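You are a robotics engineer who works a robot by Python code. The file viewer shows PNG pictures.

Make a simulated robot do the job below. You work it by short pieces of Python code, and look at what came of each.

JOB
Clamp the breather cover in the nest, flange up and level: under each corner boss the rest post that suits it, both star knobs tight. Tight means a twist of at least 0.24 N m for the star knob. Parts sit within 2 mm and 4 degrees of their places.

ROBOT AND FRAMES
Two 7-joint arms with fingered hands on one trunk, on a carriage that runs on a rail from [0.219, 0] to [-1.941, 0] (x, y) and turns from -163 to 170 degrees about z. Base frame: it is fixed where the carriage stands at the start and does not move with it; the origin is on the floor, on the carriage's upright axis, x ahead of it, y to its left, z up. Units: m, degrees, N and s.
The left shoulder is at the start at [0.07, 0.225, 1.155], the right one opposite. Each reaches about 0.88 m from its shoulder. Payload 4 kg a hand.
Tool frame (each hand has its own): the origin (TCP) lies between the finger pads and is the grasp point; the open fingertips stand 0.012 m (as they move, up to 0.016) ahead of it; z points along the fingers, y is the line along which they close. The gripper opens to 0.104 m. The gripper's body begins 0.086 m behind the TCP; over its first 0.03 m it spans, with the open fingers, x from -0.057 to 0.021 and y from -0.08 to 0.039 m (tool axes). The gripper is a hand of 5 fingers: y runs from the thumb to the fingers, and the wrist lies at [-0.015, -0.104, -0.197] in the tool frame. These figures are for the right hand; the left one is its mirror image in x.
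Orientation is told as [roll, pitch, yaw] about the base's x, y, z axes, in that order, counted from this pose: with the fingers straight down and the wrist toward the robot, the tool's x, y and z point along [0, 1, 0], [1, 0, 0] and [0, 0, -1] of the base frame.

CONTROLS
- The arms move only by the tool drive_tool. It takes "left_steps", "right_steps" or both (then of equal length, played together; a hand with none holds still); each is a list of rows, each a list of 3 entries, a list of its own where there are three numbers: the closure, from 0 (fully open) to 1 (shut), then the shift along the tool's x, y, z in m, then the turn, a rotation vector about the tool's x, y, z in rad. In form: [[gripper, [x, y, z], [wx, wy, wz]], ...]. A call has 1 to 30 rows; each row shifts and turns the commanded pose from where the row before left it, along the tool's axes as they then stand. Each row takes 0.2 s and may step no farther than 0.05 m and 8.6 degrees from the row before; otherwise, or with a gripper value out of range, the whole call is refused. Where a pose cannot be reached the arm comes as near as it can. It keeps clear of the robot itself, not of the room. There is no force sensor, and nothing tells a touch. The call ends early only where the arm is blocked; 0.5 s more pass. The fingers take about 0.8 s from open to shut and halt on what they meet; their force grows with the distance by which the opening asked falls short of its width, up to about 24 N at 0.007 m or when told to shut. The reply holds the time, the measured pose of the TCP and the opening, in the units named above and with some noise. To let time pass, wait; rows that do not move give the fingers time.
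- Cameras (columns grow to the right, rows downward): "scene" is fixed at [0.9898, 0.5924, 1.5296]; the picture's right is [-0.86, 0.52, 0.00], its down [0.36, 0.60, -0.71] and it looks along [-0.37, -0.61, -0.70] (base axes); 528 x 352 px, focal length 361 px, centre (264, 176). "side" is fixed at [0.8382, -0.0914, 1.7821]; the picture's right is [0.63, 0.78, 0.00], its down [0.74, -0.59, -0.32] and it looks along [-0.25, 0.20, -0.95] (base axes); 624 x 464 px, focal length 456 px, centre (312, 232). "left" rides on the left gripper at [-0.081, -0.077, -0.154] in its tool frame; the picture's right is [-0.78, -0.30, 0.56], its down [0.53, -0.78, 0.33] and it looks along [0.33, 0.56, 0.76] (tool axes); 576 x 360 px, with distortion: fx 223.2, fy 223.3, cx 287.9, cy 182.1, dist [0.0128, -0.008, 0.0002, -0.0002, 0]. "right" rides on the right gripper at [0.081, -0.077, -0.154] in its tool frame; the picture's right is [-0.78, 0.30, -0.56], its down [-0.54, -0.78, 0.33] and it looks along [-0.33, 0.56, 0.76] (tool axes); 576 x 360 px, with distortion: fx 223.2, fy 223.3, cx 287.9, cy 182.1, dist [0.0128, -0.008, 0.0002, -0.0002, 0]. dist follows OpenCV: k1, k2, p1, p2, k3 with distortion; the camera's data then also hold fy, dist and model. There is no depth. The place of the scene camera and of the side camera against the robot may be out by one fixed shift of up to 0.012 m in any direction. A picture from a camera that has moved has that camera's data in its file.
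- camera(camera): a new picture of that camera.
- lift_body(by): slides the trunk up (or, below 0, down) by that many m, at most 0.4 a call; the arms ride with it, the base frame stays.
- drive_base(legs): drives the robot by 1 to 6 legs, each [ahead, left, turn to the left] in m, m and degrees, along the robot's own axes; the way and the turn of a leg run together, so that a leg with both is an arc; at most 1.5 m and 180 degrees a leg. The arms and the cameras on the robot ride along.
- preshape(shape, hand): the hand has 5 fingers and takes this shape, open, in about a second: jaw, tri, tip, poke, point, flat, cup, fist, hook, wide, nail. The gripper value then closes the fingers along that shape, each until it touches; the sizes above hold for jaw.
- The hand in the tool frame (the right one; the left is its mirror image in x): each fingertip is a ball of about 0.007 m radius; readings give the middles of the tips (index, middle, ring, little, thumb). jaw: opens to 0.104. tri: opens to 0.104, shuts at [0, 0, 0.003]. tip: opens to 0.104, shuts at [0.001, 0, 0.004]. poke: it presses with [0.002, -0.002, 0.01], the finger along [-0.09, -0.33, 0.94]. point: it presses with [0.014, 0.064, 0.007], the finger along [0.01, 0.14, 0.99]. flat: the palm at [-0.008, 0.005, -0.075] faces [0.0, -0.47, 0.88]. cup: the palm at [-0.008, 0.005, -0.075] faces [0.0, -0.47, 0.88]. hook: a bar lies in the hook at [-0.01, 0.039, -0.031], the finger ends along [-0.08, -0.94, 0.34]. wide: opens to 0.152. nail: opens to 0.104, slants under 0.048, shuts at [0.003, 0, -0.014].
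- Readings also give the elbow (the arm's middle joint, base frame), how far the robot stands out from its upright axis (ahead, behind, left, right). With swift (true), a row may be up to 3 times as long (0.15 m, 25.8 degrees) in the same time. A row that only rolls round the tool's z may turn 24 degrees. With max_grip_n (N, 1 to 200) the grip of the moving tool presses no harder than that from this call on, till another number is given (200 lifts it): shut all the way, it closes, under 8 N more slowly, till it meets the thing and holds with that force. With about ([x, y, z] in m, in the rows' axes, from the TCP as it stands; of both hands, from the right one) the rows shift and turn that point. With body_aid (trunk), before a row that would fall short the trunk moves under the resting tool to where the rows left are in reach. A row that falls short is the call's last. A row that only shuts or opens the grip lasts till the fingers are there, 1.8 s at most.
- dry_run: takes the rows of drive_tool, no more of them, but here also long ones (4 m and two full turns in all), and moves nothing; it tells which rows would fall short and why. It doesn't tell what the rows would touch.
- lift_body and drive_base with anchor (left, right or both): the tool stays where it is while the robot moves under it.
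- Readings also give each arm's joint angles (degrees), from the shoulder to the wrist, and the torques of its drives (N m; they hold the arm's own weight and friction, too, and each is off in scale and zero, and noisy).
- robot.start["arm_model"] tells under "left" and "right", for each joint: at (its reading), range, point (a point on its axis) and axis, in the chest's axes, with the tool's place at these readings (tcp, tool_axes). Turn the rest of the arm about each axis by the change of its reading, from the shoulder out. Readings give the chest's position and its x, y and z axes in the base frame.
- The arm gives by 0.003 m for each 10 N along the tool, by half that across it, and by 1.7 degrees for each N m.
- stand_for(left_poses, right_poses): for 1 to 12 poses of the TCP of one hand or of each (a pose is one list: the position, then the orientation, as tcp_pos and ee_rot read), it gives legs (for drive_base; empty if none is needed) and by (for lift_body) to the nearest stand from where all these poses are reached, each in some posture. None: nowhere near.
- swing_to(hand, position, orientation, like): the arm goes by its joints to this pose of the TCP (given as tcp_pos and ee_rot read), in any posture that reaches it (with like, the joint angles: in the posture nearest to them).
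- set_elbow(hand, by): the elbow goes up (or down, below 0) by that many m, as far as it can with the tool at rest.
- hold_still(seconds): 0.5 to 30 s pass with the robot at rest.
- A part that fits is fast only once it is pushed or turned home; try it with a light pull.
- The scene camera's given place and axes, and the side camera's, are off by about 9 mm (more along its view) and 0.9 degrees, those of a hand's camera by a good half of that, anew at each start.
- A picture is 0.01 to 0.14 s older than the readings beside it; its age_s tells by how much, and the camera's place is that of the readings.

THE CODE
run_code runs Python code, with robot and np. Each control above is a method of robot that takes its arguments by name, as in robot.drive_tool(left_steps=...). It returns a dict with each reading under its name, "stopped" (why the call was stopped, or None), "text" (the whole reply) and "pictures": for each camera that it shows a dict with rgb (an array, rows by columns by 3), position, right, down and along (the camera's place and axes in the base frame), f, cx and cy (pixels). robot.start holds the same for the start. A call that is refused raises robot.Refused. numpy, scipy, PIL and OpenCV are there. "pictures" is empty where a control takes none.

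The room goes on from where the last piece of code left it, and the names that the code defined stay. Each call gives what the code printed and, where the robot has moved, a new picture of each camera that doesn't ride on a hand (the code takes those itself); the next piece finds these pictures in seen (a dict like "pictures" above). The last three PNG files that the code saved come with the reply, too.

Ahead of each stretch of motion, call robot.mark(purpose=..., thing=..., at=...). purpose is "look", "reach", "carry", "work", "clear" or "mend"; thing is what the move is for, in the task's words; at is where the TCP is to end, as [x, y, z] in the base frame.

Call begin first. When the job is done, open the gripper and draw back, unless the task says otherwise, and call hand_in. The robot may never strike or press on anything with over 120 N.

Request:
begin()

```text
The code runs in /workdir/runs/start0.
clock: 0.0
left_tcp_pos: [0.5285, 0.3158, 1.1617]
left_ee_rot: [0.0, 0.0, 0.2]
left_finger_gap: 0.1035
left_shape: jaw
left_fingertips: [[-0.0055, 0.0587, 0.0026], [0.0115, 0.0587, 0.0037], [0.0282, 0.0595, 0.0008], [0.0427, 0.0569, -0.0189], [0.0007, -0.0588, 0.0021]]
left_joint angles: [75.3, 52.3, -29.9, 107.8, 65.5, -111.3, 34.8]
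left_joint torques: [14.89, 1.28, 5.17, -0.09, -0.45, 0.55, -0.01]
left_elbow: [0.2807, 0.4879, 1.1151]
right_tcp_pos: [0.6057, -0.1508, 1.1563]
right_ee_rot: [0.0, 0.0, 0.1]
right_finger_gap: 0.1036
right_shape: jaw
right_fingertips: [[0.0068, 0.0588, 0.003], [-0.0113, 0.0597, 0.0042], [-0.0279, 0.0588, 0.0005], [-0.0433, 0.0569, -0.0185], [-0.0003, -0.0587, 0.0017]]
right_joint angles: [95.7, 34.4, -62.8, 94.1, -115.1, 99.2, -128.6]
right_joint torques: [23.85, -0.41, 6.34, 0.31, -0.74, -0.57, -0.2]
right_elbow: [0.3593, -0.4024, 1.1943]
trunk travel left (down, up): [-0.65, 0.29]
robot x, y, heading: [-0.0007, 0.0007, -0.0]
stands out: [0.682, 2.161, 0.569, 0.481]
chest position: [-0.0005, -0.0001, 1.1557]
chest axes: [[1.0, 0.0, 0.0], [0.0, 1.0, 0.0], [0.0, 0.0, 1.0]]
at 0 s; pictures: scene, side
```

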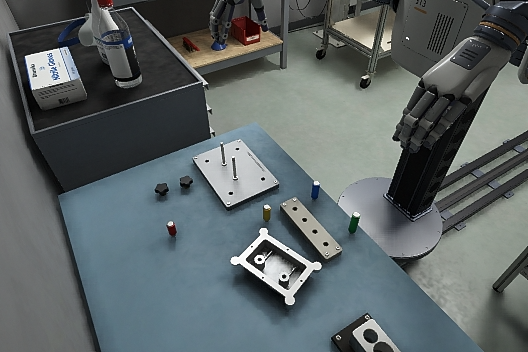

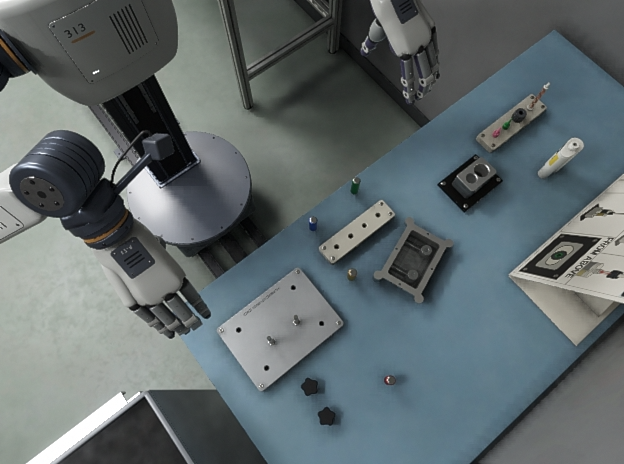

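```python
from PIL import Image
import cv2, json
print(robot.start.keys())
print(robot.start['arm_model'])
P0 = robot.start['pictures']
for k,v in P0.items():
    print(k, {a:(b if a!='rgb' else b.shape) for a,b in v.items()})
def save(img,name,s=1,crop=None):
    im=Image.fromarray(img) if not isinstance(img,Image.Image) else img
    if crop: im=im.crop(crop)
    im=im.resize((int(im.width*s),int(im.height*s)),Image.BICUBIC)
    im.save(name)
save(P0['scene']['rgb'],'a.png',5,(140,125,390,325))
save(P0['side']['rgb'],'b.png',4.5,(200,160,480,440))
L=robot.camera(camera='left');R=robot.camera(camera='right')
print(L['text'])
save(np.vstack([L['pictures']['left']['rgb'],R['pictures']['right']['rgb']]),'c.png',2)
```

```text
dict_keys(['stopped', 'text', 'clock', 'left_tcp_pos', 'left_ee_rot', 'left_finger_gap', 'left_shape', 'left_fingertips', 'left_joint angles', 'left_joint torques', 'left_elbow', 'right_tcp_pos', 'right_ee_rot', 'right_finger_gap', 'right_shape', 'right_fingertips', 'right_joint angles', 'right_joint torques', 'right_elbow', 'trunk travel left (down, up)', 'robot x, y, heading', 'stands out', 'chest position', 'chest axes', 'pictures', 'arm_model'])
{'left': {'at': [75.32, 52.34, -29.95, 107.8, 65.45, -111.28, 34.84], 'range': [[-66.0, 170.0], [-23.0, 147.0], [-147.0, 147.0], [2.0, 144.0], [-164.0, 164.0], [-115.0, 115.0], [-172.0, 172.0]], 'point': [[0.07, 0.155, 0.0], [0.07, 0.225, 0.0], [0.1303, 0.3057, -0.0158], [0.283, 0.4881, -0.0379], [0.3381, 0.4467, 0.0405], [0.4234, 0.3309, 0.2037], [0.4565, 0.3309, 0.1598]], 'axis': [[0.0, -1.0, 0.0], [0.2535, 0.0, 0.9673], [-0.591, -0.7916, 0.1548], [0.537, -0.5294, -0.6568], [-0.3923, 0.5325, -0.75], [-0.4562, -0.8207, -0.344], [-0.6019, -0.0002, 0.7986]], 'slides': [False, False, False, False, False, False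, False], 'tcp': [0.5279, 0.3159, 0.0065], 'tool_axes': [[-0.0001, 1.0, 0.0001], [1.0, 0.0001, 0.0001], [0.0001, 0.0001, -1.0]]}, 'right': {'at': [95.66, 34.41, -62.8, 94.1, -115.09, 99.16, -128.55], 'range': [[-66.0, 170.0], [-23.0, 147.0], [-147.0, 147.0], [2.0, 144.0], [-164.0, 164.0], [-115.0, 115.0], [-172.0, 172.0]], 'point': [[0.07, -0.155, 0.0], [0.07, -0.225, 0.0], [0.1537, -0.2826, 0.0083], [0.3582, -0.4024, 0.0378], [0.4157, -0.3336, 0.0911], [0.5017, -0.1655, 0.1993], [0.5348, -0.1655, 0.1554]], 'axis': [[0.0, -1.0, 0.0], [0.0987, 0.0, -0.9951], [0.821, -0.565, 0.0814], [-0.3448, -0.3772, 0.8596], [0.3952, 0.7723, 0.4974], [-0.6249, 0.6229, -0.4707], [0.6018, 0.0002, -0.7986]], 'slides': [False, False, False, False, False, False, False], 'tcp': [0.6061, -0.1505, 0.002], 'tool_axes': [[-0.0005, 1.0, -0.0001], [1.0, 0.0005, 0.0], [0.0, -0.0001, -1.0]]}}
scene {'position': array([0.9898, 0.5924, 1.5296]), 'right': array([-0.8568,  0.5157,  0.    ]), 'down': array([ 0.3623,  0.602 , -0.7116]), 'along': array([-0.3669, -0.6097, -0.7026]), 'f': 360.9, 'cx': 264.0, 'cy': 176.0, 'age_s': 0.119, 'rgb': (352, 528, 3)}
right {'position': array([ 0.5293, -0.0686,  1.3107]), 'right': array([ 0.2961, -0.7759,  0.5569]), 'down': array([-0.7766, -0.5351, -0.3327]), 'along': array([ 0.5561, -0.334 , -0.761 ]), 'f': 223.2, 'cx': 287.9, 'cy': 182.1, 'fy': 223.3, 'dist': array([ 0.0128, -0.008 ,  0.0002, -0.0002,  0.    ]), 'model': 'radial', 'age_s': 0.109, 'rgb': (360, 576, 3)}
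left {'position': array([0.4505, 0.2339, 1.3158]), 'right': array([-0.2967, -0.7761, -0.5566]), 'down': array([-0.7766,  0.5352, -0.3323]), 'along': array([ 0.5558,  0.3337, -0.7615]), 'f': 223.2, 'cx': 287.9, 'cy': 182.1, 'fy': 223.3, 'dist': array([ 0.0128, -0.008 ,  0.0002, -0.0002,  0.    ]), 'model': 'radial', 'age_s': 0.101, 'rgb': (360, 576, 3)}
side {'position': array([ 0.8382, -0.0914,  1.7821]), 'right': array([0.6251, 0.7805, 0.    ]), 'down': array([ 0.7383, -0.5913, -0.3244]), 'along': array([-0.2532,  0.2028, -0.9459]), 'f': 455.7, 'cx': 312.0, 'cy': 232.0, 'age_s': 0.111, 'rgb': (464, 624, 3)}
taken
at 0 s; pictures: a.png, b.png, c.png
```

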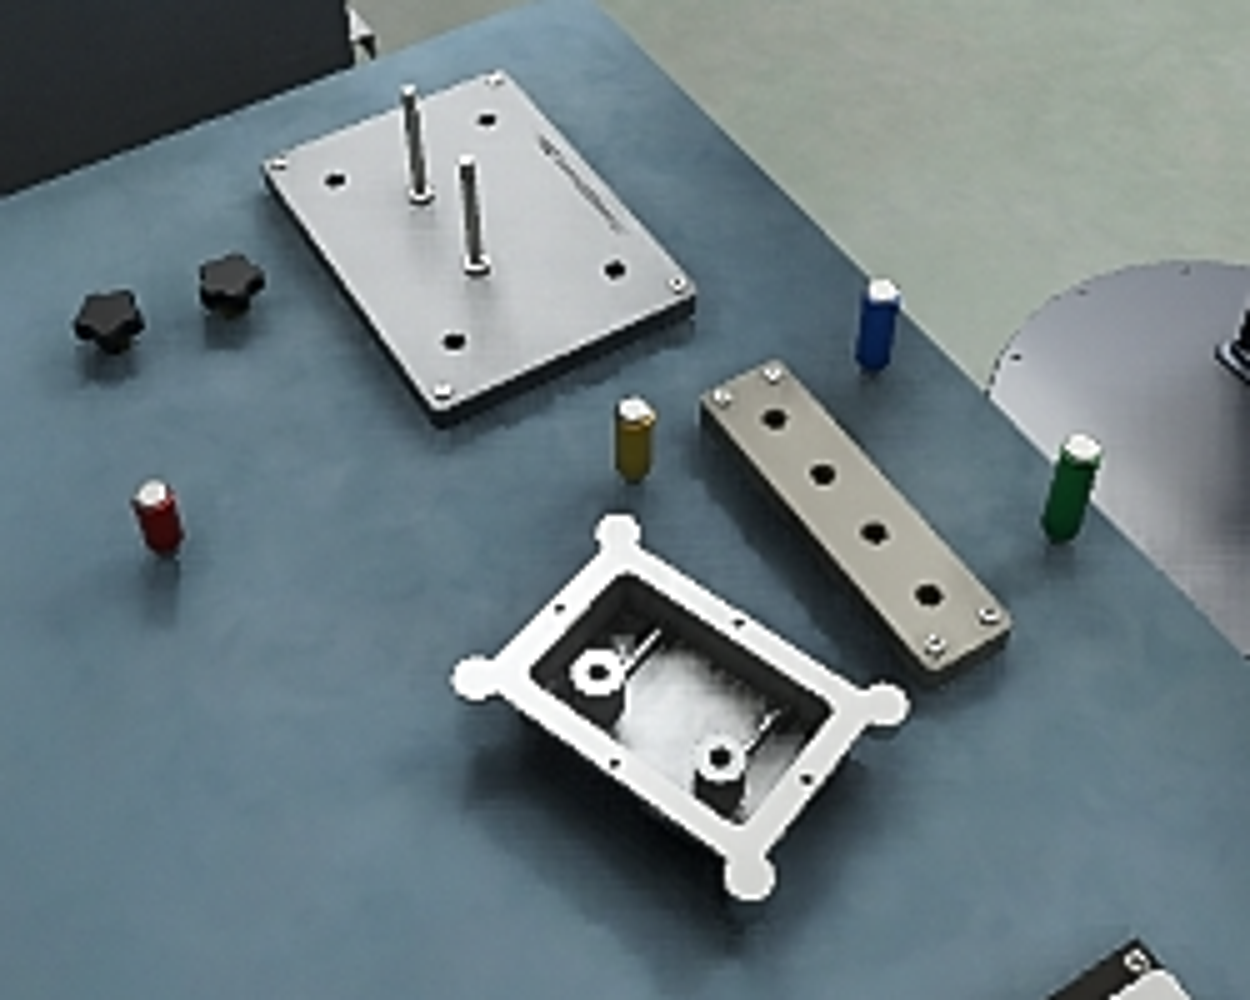

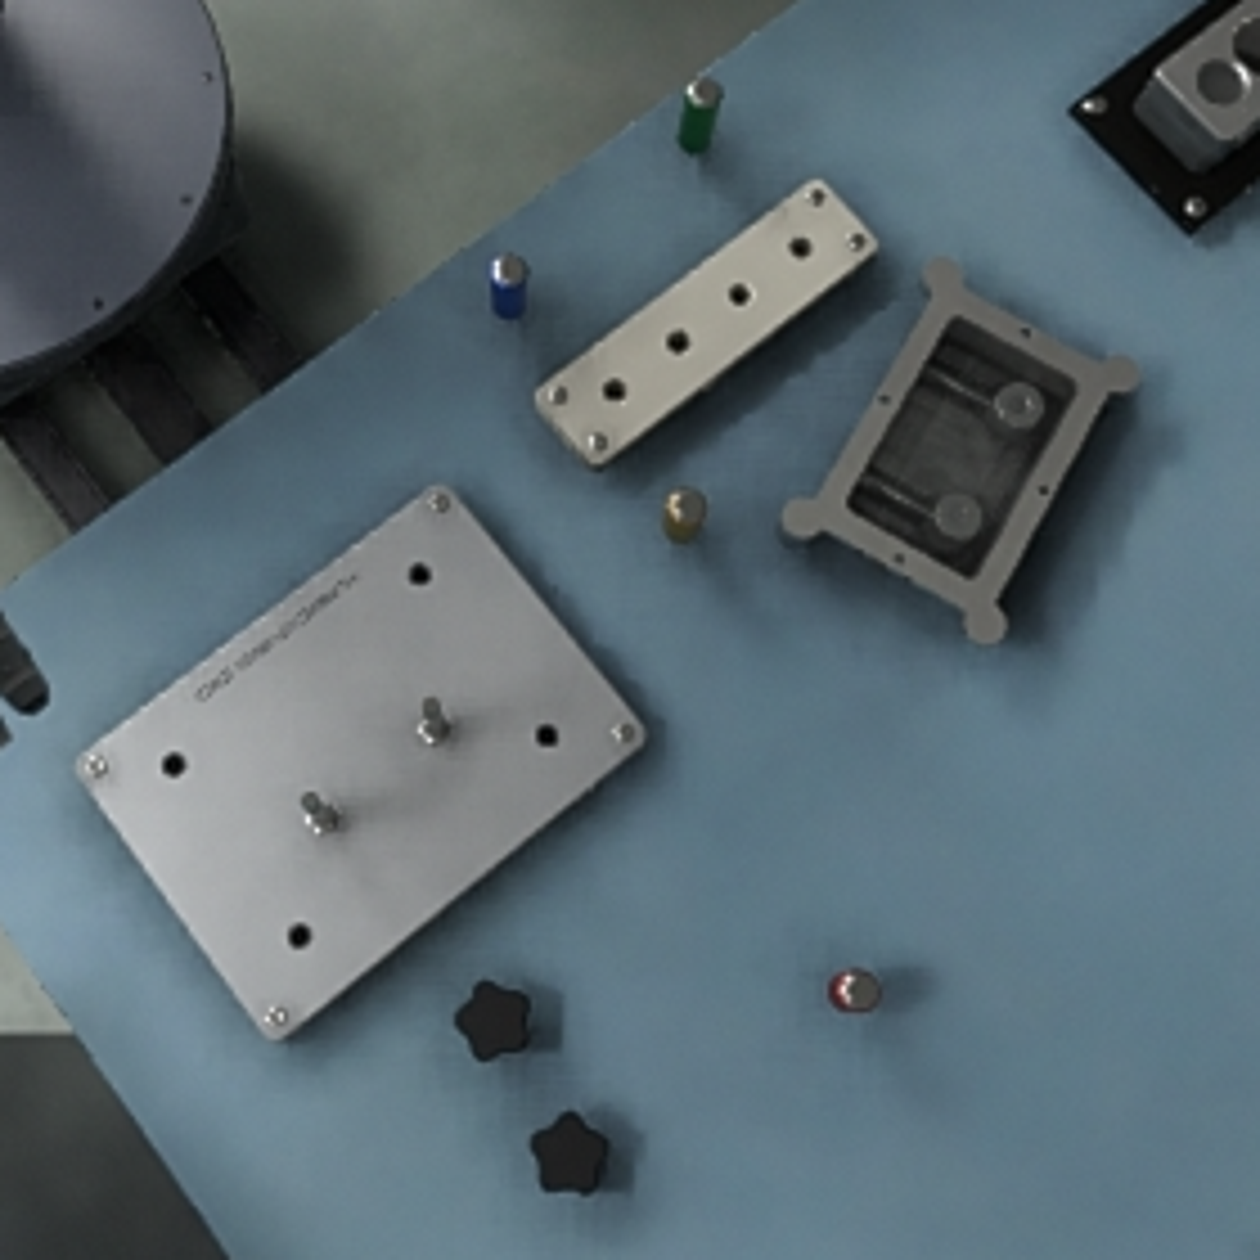

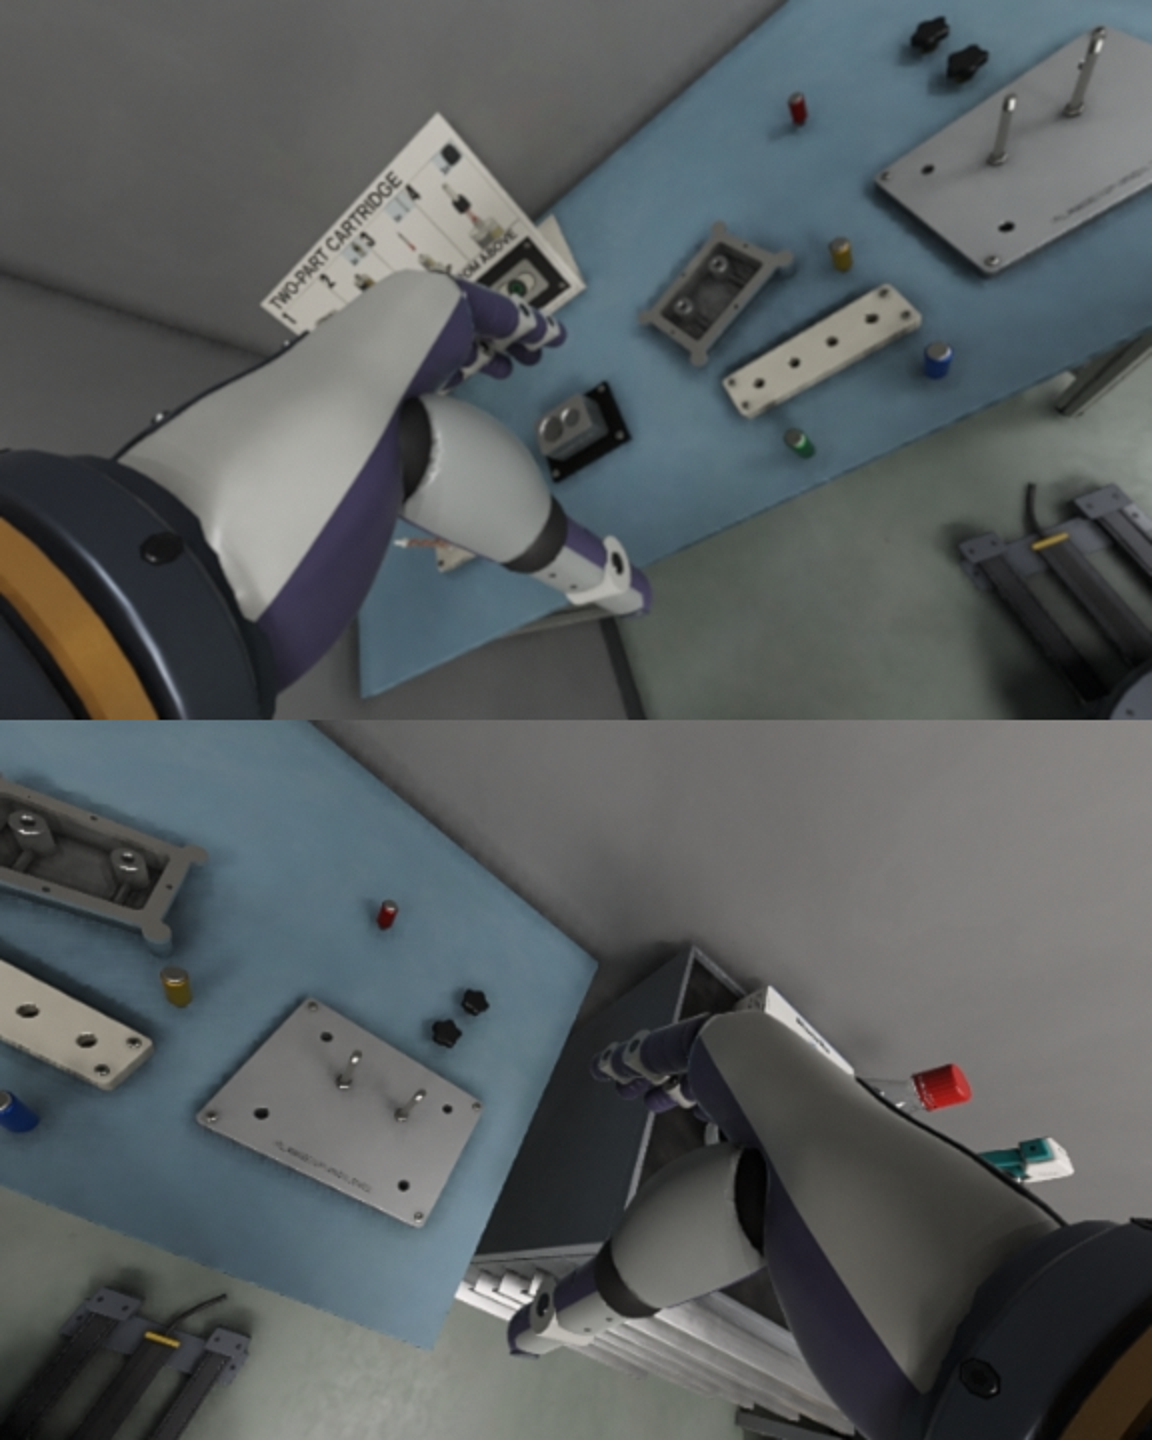

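```python
from scipy.spatial.transform import Rotation as Rot
from scipy.optimize import least_squares
from PIL import ImageDraw
def grab(cam,n=8):
    ims=[];ps=[]
    for i in range(n):
        r=robot.camera(camera=cam); p=r['pictures'][cam]; ims.append(p['rgb'].astype(float)); ps.append(p)
    p=dict(ps[-1]); p['rgb']=np.clip(np.mean(ims,0)+.5,0,255).astype(np.uint8); p['f32']=np.mean(ims,0)
    for k in ['position','right','down','along']: p[k]=np.mean([q[k] for q in ps],0)
    p['cam']=cam
    return p
V0={c:grab(c,12) for c in ['scene','side','left','right']}
print(robot.camera(camera='left').keys())
def zoom(p,crop,s,name=None,gamma=1.0,grid=10,pts=None):
    x0,y0,x1,y1=crop
    a=p['f32'] if 'f32' in p else p['rgb'].astype(float)
    a=255*(a/255)**gamma
    M=np.array([[1/s,0,x0+0.5/s-0.5],[0,1/s,y0+0.5/s-0.5]])
    im=cv2.warpAffine(a.astype(np.float32),M,(int((x1-x0)*s),int((y1-y0)*s)),flags=cv2.INTER_CUBIC|cv2.WARP_INVERSE_MAP)
    im=Image.fromarray(np.clip(im,0,255).astype(np.uint8)); d=ImageDraw.Draw(im)
    # coordinates: continuous, pixel i spans i..i+1
    if grid:
        for x in range(int(np.ceil(x0/grid))*grid,int(x1),grid):
            d.line([((x-x0)*s,0),((x-x0)*s,6)],fill='yellow'); d.text(((x-x0)*s+2,6),str(x),fill='yellow')
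        for y in range(int(np.ceil(y0/grid))*grid,int(y1),grid):
            d.line([(0,(y-y0)*s),(6,(y-y0)*s)],fill='yellow'); d.text((8,(y-y0)*s-4),str(y),fill='yellow')
    if pts is not None:
        for q in pts:
            u,v=(q[0]-x0)*s,(q[1]-y0)*s
            d.ellipse([u-1.5,v-1.5,u+1.5,v+1.5],fill='red')
    if name: im.save(name)
    return im
zoom(V0['right'],(0,10,130,140),9,'a.png',0.7)
zoom(V0['left'],(310,95,440,195),10,'b.png',0.7)
zoom(V0['scene'],(220,215,335,320),10,'c.png',0.5)
```

```text
dict_keys(['stopped', 'text', 'taken', 'pictures'])
at 0 s; pictures: a.png, b.png, c.png
```

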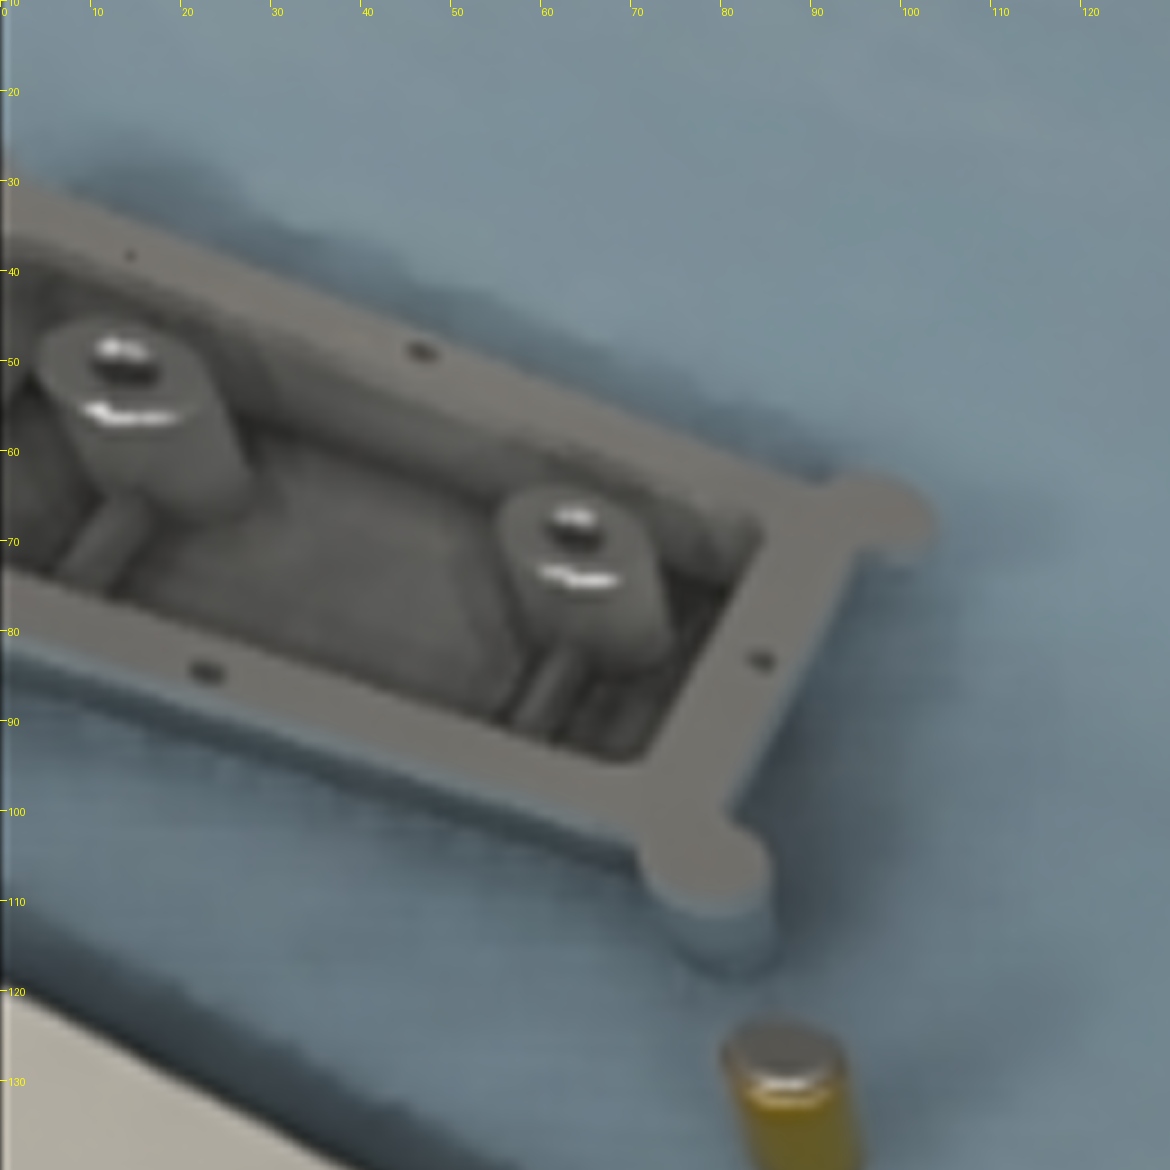

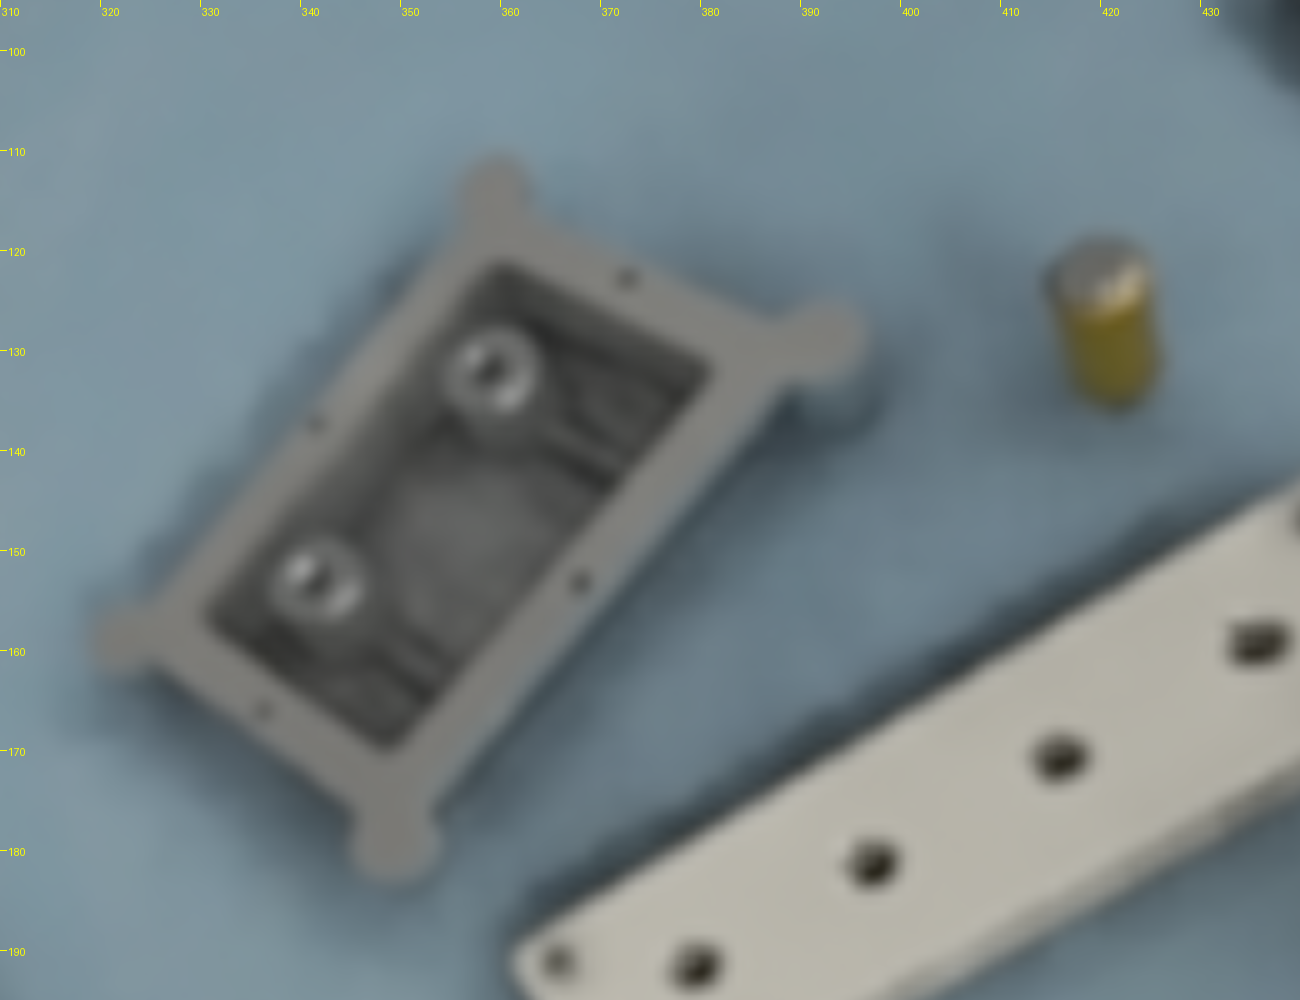

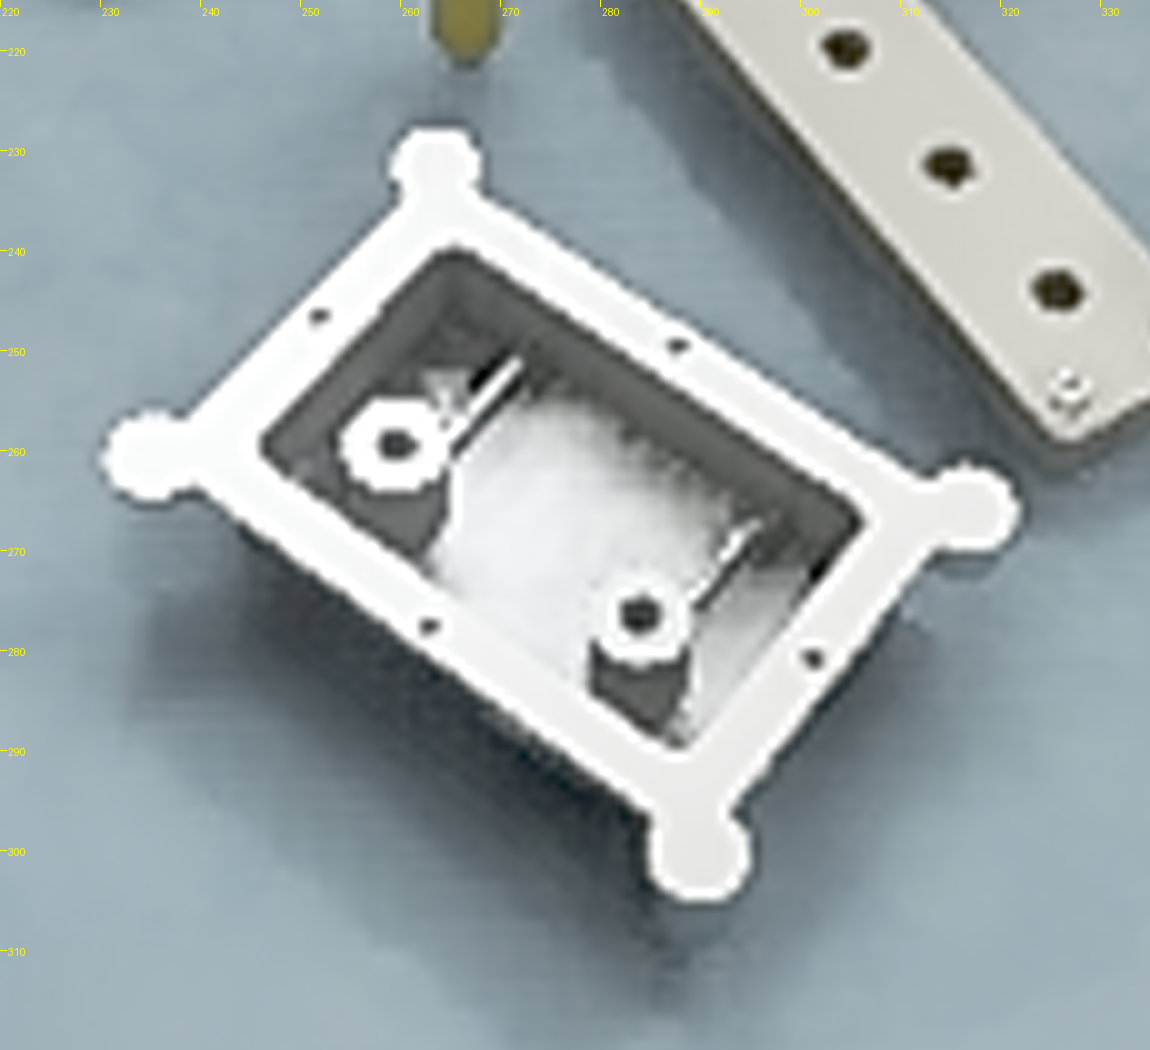

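```python
zoom(V0['right'],(0,80,260,270),5,'a.png',0.7)
zoom(V0['left'],(350,0,576,240),5,'b.png',0.7)
zoom(V0['side'],(340,205,470,315),10,'c.png',0.6)
```

```text
at 0 s; pictures: a.png, b.png, c.png
```

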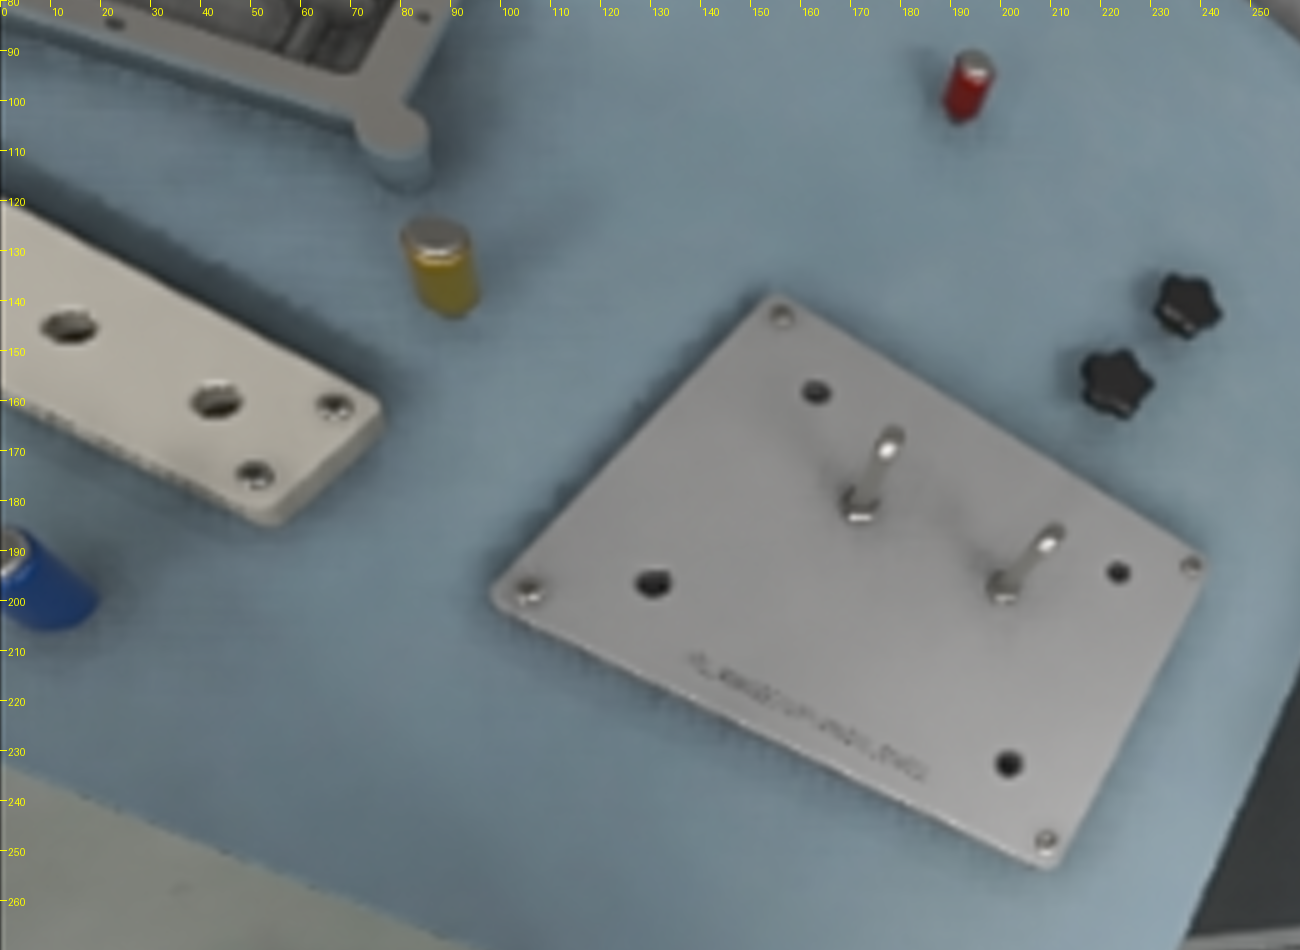

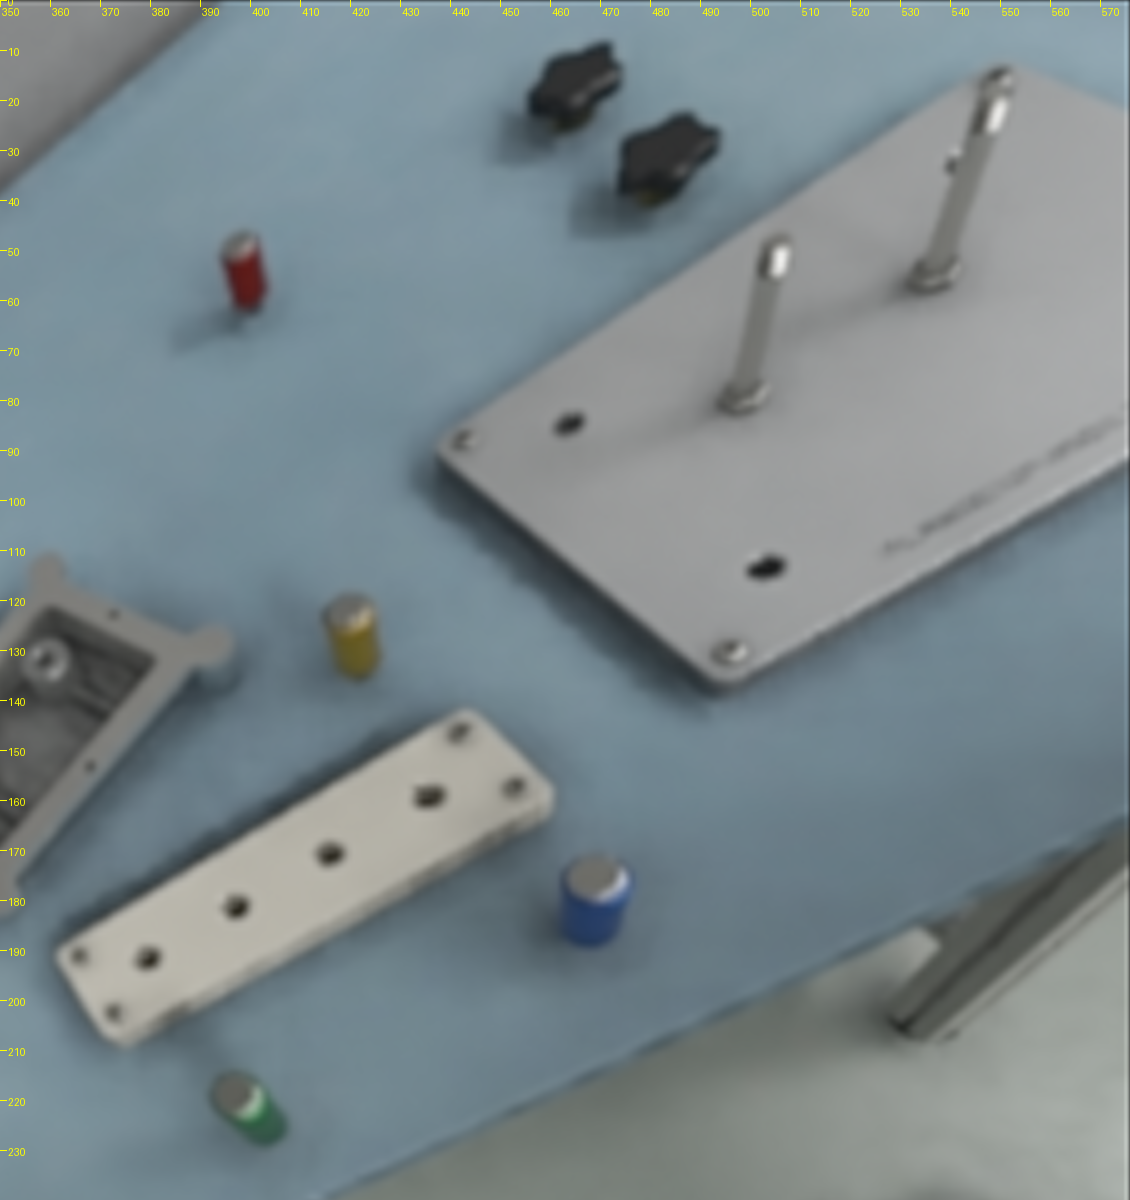

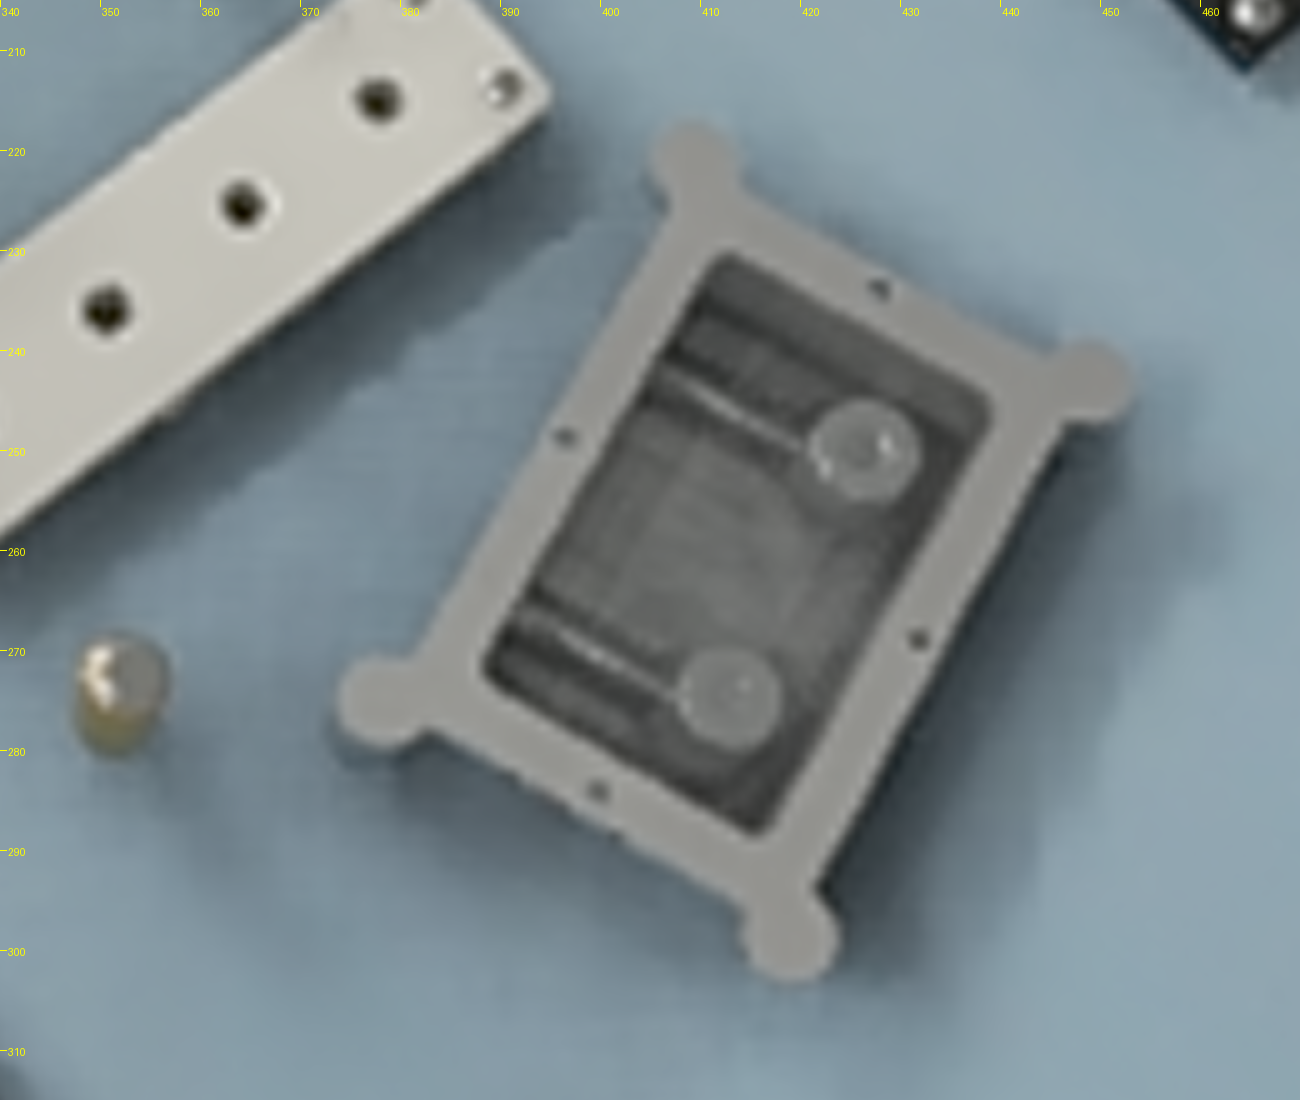

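```python
def blob(p,uv,r=4,dark=True):
    g=p['f32'].mean(2); u,v=uv
    for it in range(4):
        x0,y0=int(u-r-2),int(v-r-2); x0=max(x0,0);y0=max(y0,0)
        sub=g[y0:int(v+r+3),x0:int(u+r+3)]
        yy,xx=np.mgrid[y0:y0+sub.shape[0],x0:x0+sub.shape[1]]+0.5
        d=np.hypot(xx-u,yy-v); bg=np.median(sub[(d>r)&(d<r+1.5)])
        w=(bg-sub) if dark else (sub-bg)
        w=np.where(d<=r,w,0); w=np.clip(w-0.3*w.max(),0,0.5*w.max())
        u,v=(w*xx).sum()/w.sum(),(w*yy).sum()/w.sum()
    return (u,v)
# nest holes: NL near-left, NR near-right, FL, FR (robot view)
o={}
o['scene']=dict(hNL=(263,179),hNR=(237.4,149),hFL=(230.8,193.4),hFR=(207,161),r1=(294.8,208.8),r2=(304.5,219.7),r3=(314.8,231.4),r4=(325.8,243.9),
  mR=(251.9,246.5),mN=(287.7,249.5),mL=(301.2,280.7),mF=(262.9,277.5))
o['side']=dict(hNL=(293.2,287.5),hNR=(238.7,330),hFL=(321.4,323.5),hFR=(266.5,368),r1=(336.5,246.6),r2=(350.6,235.9),r3=(364.2,225.3),r4=(377.8,215),
  mR=(399.8,284),mN=(396.5,248.6),mL=(428,233.8),mF=(431.9,268.8))
o['left']=dict(hNL=(503.3,113.4),hFL=(463.8,84.7),r1=(435.8,159.2),r2=(416,170.7),r3=(397.3,181.3),r4=(379.7,191.7),mR=(372.7,122.7),mN=(368,153.2),mL=(336.3,166),mF=(341.6,137.3))
o['right']=dict(hNL=(130.7,196.6),hNR=(201.7,232.7),hFL=(163.2,158.3),hFR=(223.6,194.4),mR=(84.6,83.4),mN=(23,84.6),mF=(47,49))
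OBS=[] # (viewname, point, uv, sigma)
VIEWS={c+'0':V0[c] for c in V0}
for c in o:
    for k,uv in o[c].items():
        q=blob(V0[c],uv,2.5 if k[0]=='m' else 4.5)
        OBS.append((c+'0',k,q,0.25 if k[0]!='r' else 0.4))
man={'scene':dict(cNR=(263.5,231.5),cNL=(317,265.8),cFL=(290,300.6),cFR=(234.9,260.5),tR=(259.5,259.3),tL=(284,276.4),pY=(266.7,206.8),pB=(316.4,183.2),pG=(356.3,214.4),pR=(170.4,223.6),sL=(233.5,157.2),sR=(221.7,143.2),k1=(186.3,180),k2=(161.8,187.6)),
 'side':dict(cNR=(378.4,275.1),cNL=(409.5,221.4),cFL=(449,243.2),cFR=(419,298.7),tR=(413,274.6),tL=(426.5,250),pY=(352.7,272.6),pB=(313.5,219.6),pG=(356.5,180.3),pR=(390.9,380),sL=(296.2,317.4),sR=(269,338.2),k1=(309.8,386.7),k2=(326.6,416.6)),
 'left':dict(cNR=(392.4,128.7),cNL=(349.5,179),cFL=(322.8,158.8),cFR=(359.6,114),tR=(359.3,132),tL=(341.8,153),pY=(420.2,121.8),pB=(469,174.8),pG=(396.5,218),pR=(398.2,48.6),sL=(505.5,49),k1=(483.5,29.6),k2=(465,15.4)),
 'right':dict(cNR=(78.4,106),cFR=(98,67.2),tR=(63.8,68.8),tL=(13.5,50.3),pY=(87,126.6),pR=(195,92.8),sL=(178.6,167),sR=(210.6,186.4),k1=(223.3,156),k2=(237.6,140.4),r1=(43.2,160),r2=(13.8,145.2))}
for c in man:
    for k,uv in man[c].items(): OBS.append((c+'0',k,uv,0.5))
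def camR(p): return np.array([p['right'],p['down'],p['along']]).T
CAL={c:np.zeros(6) for c in ['scene','side','left','right']}
def campose(p,cal=None,ex=None):
    cal=CAL[p['cam']] if cal is None else cal
    R=camR(p); U,_,Vt=np.linalg.svd(R); R=U@Vt
    t=np.array(p['position'])+R@cal[:3]; R=R@Rot.from_rotvec(cal[3:6]).as_matrix()
    ex=p.get('ex') if ex is None else ex
    if ex is not None: t=t+ex[:3]; R=Rot.from_rotvec(ex[3:]).as_matrix()@R
    return R,t
def proj(p,X,cal=None,ex=None):
    R,t=campose(p,cal,ex); Y=(np.atleast_2d(X)-t)@R
    x=Y[:,0]/Y[:,2]; y=Y[:,1]/Y[:,2]
    if 'dist' in p:
        k1,k2,p1,p2,k3=p['dist']; r2=x*x+y*y; f=1+k1*r2+k2*r2*r2
        x,y=x*f+2*p1*x*y+p2*(r2+2*x*x),y*f+p1*(r2+2*y*y)+2*p2*x*y
    return np.stack([p['f']*x+p['cx'],p.get('fy',p['f'])*y+p['cy']],1)
def ray(p,uv):
    R,t=campose(p); x=(uv[0]-p['cx'])/p['f']; y=(uv[1]-p['cy'])/p.get('fy',p['f'])
    if 'dist' in p:
        x,y=cv2.undistortPoints(np.array([[[x,y]]],float),np.eye(3),np.array(p['dist']))[0,0]
    d=R@np.array([x,y,1.]); return t,d/np.linalg.norm(d)
def onz(p,uv,z):
    t,d=ray(p,uv); return t+d*(z-t[2])/d[2]
def tri(lst):
    A=np.zeros((3,3));b=np.zeros(3)
    for p,uv in lst:
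        t,d=ray(p,uv); M=np.eye(3)-np.outer(d,d); A+=M;b+=M@t
    return np.linalg.solve(A,b)
PT={}
def bundle(verbose=True,planes=(('hNL','hNR','hFL','hFR'),('r1','r2','r3','r4'),('cNR','cNL','cFL','cFR','mR','mN','mL','mF')),extra=None):
    names=sorted({k for _,k,_,_ in OBS}); names=[k for k in names if sum(1 for ob in OBS if ob[1]==k)>1]
    cams=list(CAL); hv=[v for v in VIEWS if VIEWS[v]['cam'] in('left','right') and any(ob[0]==v for ob in OBS)]
    X0=np.array([PT[k] if k in PT else tri([(VIEWS[v],uv) for v,kk,uv,_ in OBS if kk==k]) for k in names])
    x0=np.concatenate([np.concatenate([CAL[c] for c in cams]),np.zeros(6*len(hv)),X0.ravel()])
    idx={k:i for i,k in enumerate(names)}
    byv={v:[ob for ob in OBS if ob[0]==v and ob[1] in idx] for v in VIEWS}; byv={v:l for v,l in byv.items() if l}
    n0=24+6*len(hv)
    def res(x,det=False):
        X=x[n0:].reshape(-1,3); out=[];D={}
        for v,l in byv.items():
            p=VIEWS[v]; ci=cams.index(p['cam']); ex=x[24+6*hv.index(v):30+6*hv.index(v)] if v in hv else np.zeros(6)
            e=proj(p,X[[idx[ob[1]] for ob in l]],x[6*ci:6*ci+6],ex)-np.array([ob[2] for ob in l])
            D[v]={ob[1]:np.round(ee,1).tolist() for ob,ee in zip(l,e)}
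            out.append((e/np.array([ob[3] for ob in l])[:,None]).ravel())
        for ci,c in enumerate(cams):
            s=[.009,.009,.012]+[np.radians(.7)]*3 if c in('scene','side') else [.003]*3+[np.radians(.4)]*3
            out.append(x[6*ci:6*ci+6]/s)
        for i in range(len(hv)): out.append(x[24+6*i:30+6*i]/([.0005]*3+[np.radians(.1)]*3))
        for pl in planes:
            z=X[[idx[k] for k in pl if k in idx],2]; out.append((z-z.mean())/.0001)
        if extra: out.append(extra({k:X[idx[k]] for k in names}))
        return D if det else np.concatenate(out)
    s=least_squares(res,x0,x_scale=0.001,loss='soft_l1',f_scale=2)
    for ci,c in enumerate(cams): CAL[c]=s.x[6*ci:6*ci+6]
    for i,v in enumerate(hv): VIEWS[v]['ex']=s.x[24+6*i:30+6*i]
    C=np.linalg.inv(s.jac.T@s.jac); sd=np.sqrt(np.diag(C))[n0:].reshape(-1,3)
    for k in names: PT[k]=s.x[n0:].reshape(-1,3)[idx[k]]
    if verbose:
        print('cost',s.cost,len(s.fun)-len(s.x))
        for c in cams: print(c,np.round(CAL[c][:3]*1000,1),np.round(np.degrees(CAL[c][3:]),2))
        for k in names: print(k,np.round(PT[k],4),np.round(sd[idx[k]]*1000,1))
        D=res(s.x,True)
        for v in D: print(v,{k:e for k,e in D[v].items() if np.hypot(*e)>0.7})
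bundle()
d=lambda a,b: round(np.linalg.norm(PT[a]-PT[b])*1000,1)
print(d('hNL','hNR'),d('hFL','hFR'),d('hNL','hFL'),d('hNR','hFR'),d('sL','sR'))
print(d('cNL','cNR'),d('cFL','cFR'),d('cNL','cFL'),d('cNR','cFR'),d('tL','tR'),d('r1','r2'),d('r2','r3'),d('r3','r4'))
```

```text
cost 70.52319551512385 126
scene [-8.4  3.6 14.9] [-0.46 -0.19  0.44]
side [-7.5 -2.2 -8. ] [ 0.17  0.29 -0.31]
left [ 0.   1.3 -0.7] [-0.13 -0.1   0.21]
right [-0.1 -1.6  0.3] [ 0.12 -0.07 -0.15]
cFL [0.787  0.3274 0.8498] [4.1 3.9 5.6]
cFR [0.8357 0.193  0.8498] [4.4 3.2 5.6]
cNL [0.6963 0.2941 0.8498] [3.5 3.6 5.6]
cNR [0.7452 0.1595 0.8498] [3.7 3.  5.6]
hFL [0.7486 0.0042 0.8327] [3.8 3.  5.8]
hFR [ 0.7486 -0.1386  0.8327] [3.9 3.8 5.8]
hNL [0.6521 0.004  0.8327] [3.2 2.9 5.8]
hNR [ 0.6521 -0.1387  0.8327] [3.3 3.7 5.8]
k1 [ 0.83   -0.0923  0.8405] [4.5 3.6 6. ]
k2 [ 0.8937 -0.1008  0.8397] [5.  3.8 6. ]
mF [0.8067 0.2588 0.8498] [4.2 3.5 5.6]
mL [0.7437 0.3067 0.8498] [3.8 3.7 5.6]
mN [0.7261 0.2293 0.8498] [3.6 3.2 5.6]
mR [0.7889 0.1819 0.8499] [4.  3.  5.6]
pB [0.5716 0.1235 0.8797] [2.8 2.7 5.5]
pG [0.5608 0.2528 0.8885] [2.8 3.2 5.4]
pR [0.9188 0.0384 0.8616] [5.1 3.2 5.7]
pY [0.7104 0.1169 0.8703] [3.4 2.8 5.4]
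r1 [0.6398 0.134  0.8353] [3.1 2.8 5.8]
r2 [0.6397 0.1743 0.8353] [3.1 2.9 5.8]
r3 [0.6394 0.2141 0.8353] [3.1 3.1 5.8]
r4 [0.6393 0.2545 0.8353] [3.2 3.3 5.8]
sL [ 0.715  -0.0349  0.9096] [3.4 3.  5.1]
sR [ 0.7146 -0.0991  0.9098] [3.5 3.4 5.2]
tL [0.7684 0.2788 0.8505] [3.9 3.5 5.7]
tR [0.7905 0.2184 0.8503] [4.1 3.3 5.7]
scene0 {'mR': [1.2, 1.7]}
side0 {}
left0 {'mL': [2.2, -2.4], 'cFL': [-0.7, 0.1]}
right0 {}
142.7 142.8 96.5 96.5 64.2
143.2 143.0 96.6 96.5 64.3 40.3 39.8 40.3
at 0 s; pictures: none, as the robot has not moved
```

```python
OBS=[ob for ob in OBS if not((ob[0],ob[1]) in [('scene0','mR'),('left0','mL')])]
OBS+= [('scene0','mR',(251.9,246.5),.4),('left0','mL',(336.3,166),.4)]
bundle(False)
def circ(c,r,n=36): 
    a=np.linspace(0,2*np.pi,n,endpoint=False); return np.array(c)+np.stack([r*np.cos(a),r*np.sin(a),0*a],1)
def tile(ims,nc):
    w=max(i.width for i in ims);h=max(i.height for i in ims)
    T=Image.new('RGB',(w*nc,h*((len(ims)+nc-1)//nc)))
    for i,im in enumerate(ims): T.paste(im,((i%nc)*w,(i//nc)*h))
    return T
def enh(p,lo,hi,g=1):
    q=dict(p); q['f32']=255*np.clip((p['f32']-lo)/(hi-lo),0,1)**g; return q
def around(p,X,h,s,**k):
    u,v=proj(p,X)[0]; u=int(u);v=int(v); return zoom(p,(u-h,v-h,u+h,v+h),s,**k)
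ims=[]
for c in ['cNL','cNR','cFL','cFR']:
    ims.append(around(enh(V0['scene'],5,130,0.6),PT[c]-[0,0,.012],17,16,grid=5))
tile(ims,2).save('a.png')
ims=[]
for c in ['cNL','cNR','cFL','cFR']:
    ims.append(around(enh(V0['side'],10,150,0.8),PT[c]-[0,0,.012],15,18,grid=5))
tile(ims,2).save('b.png')
ims=[]
for c in ['pR','pY','pB','pG','k1','k2']:
    ims.append(around(enh(V0['scene'],0,200,0.6),PT[c]-[0,0,.025 if c[0]=='p' else .01],19,12,grid=5))
tile(ims,3).save('c.png')
```

```text
at 0 s; pictures: a.png, b.png, c.png
```

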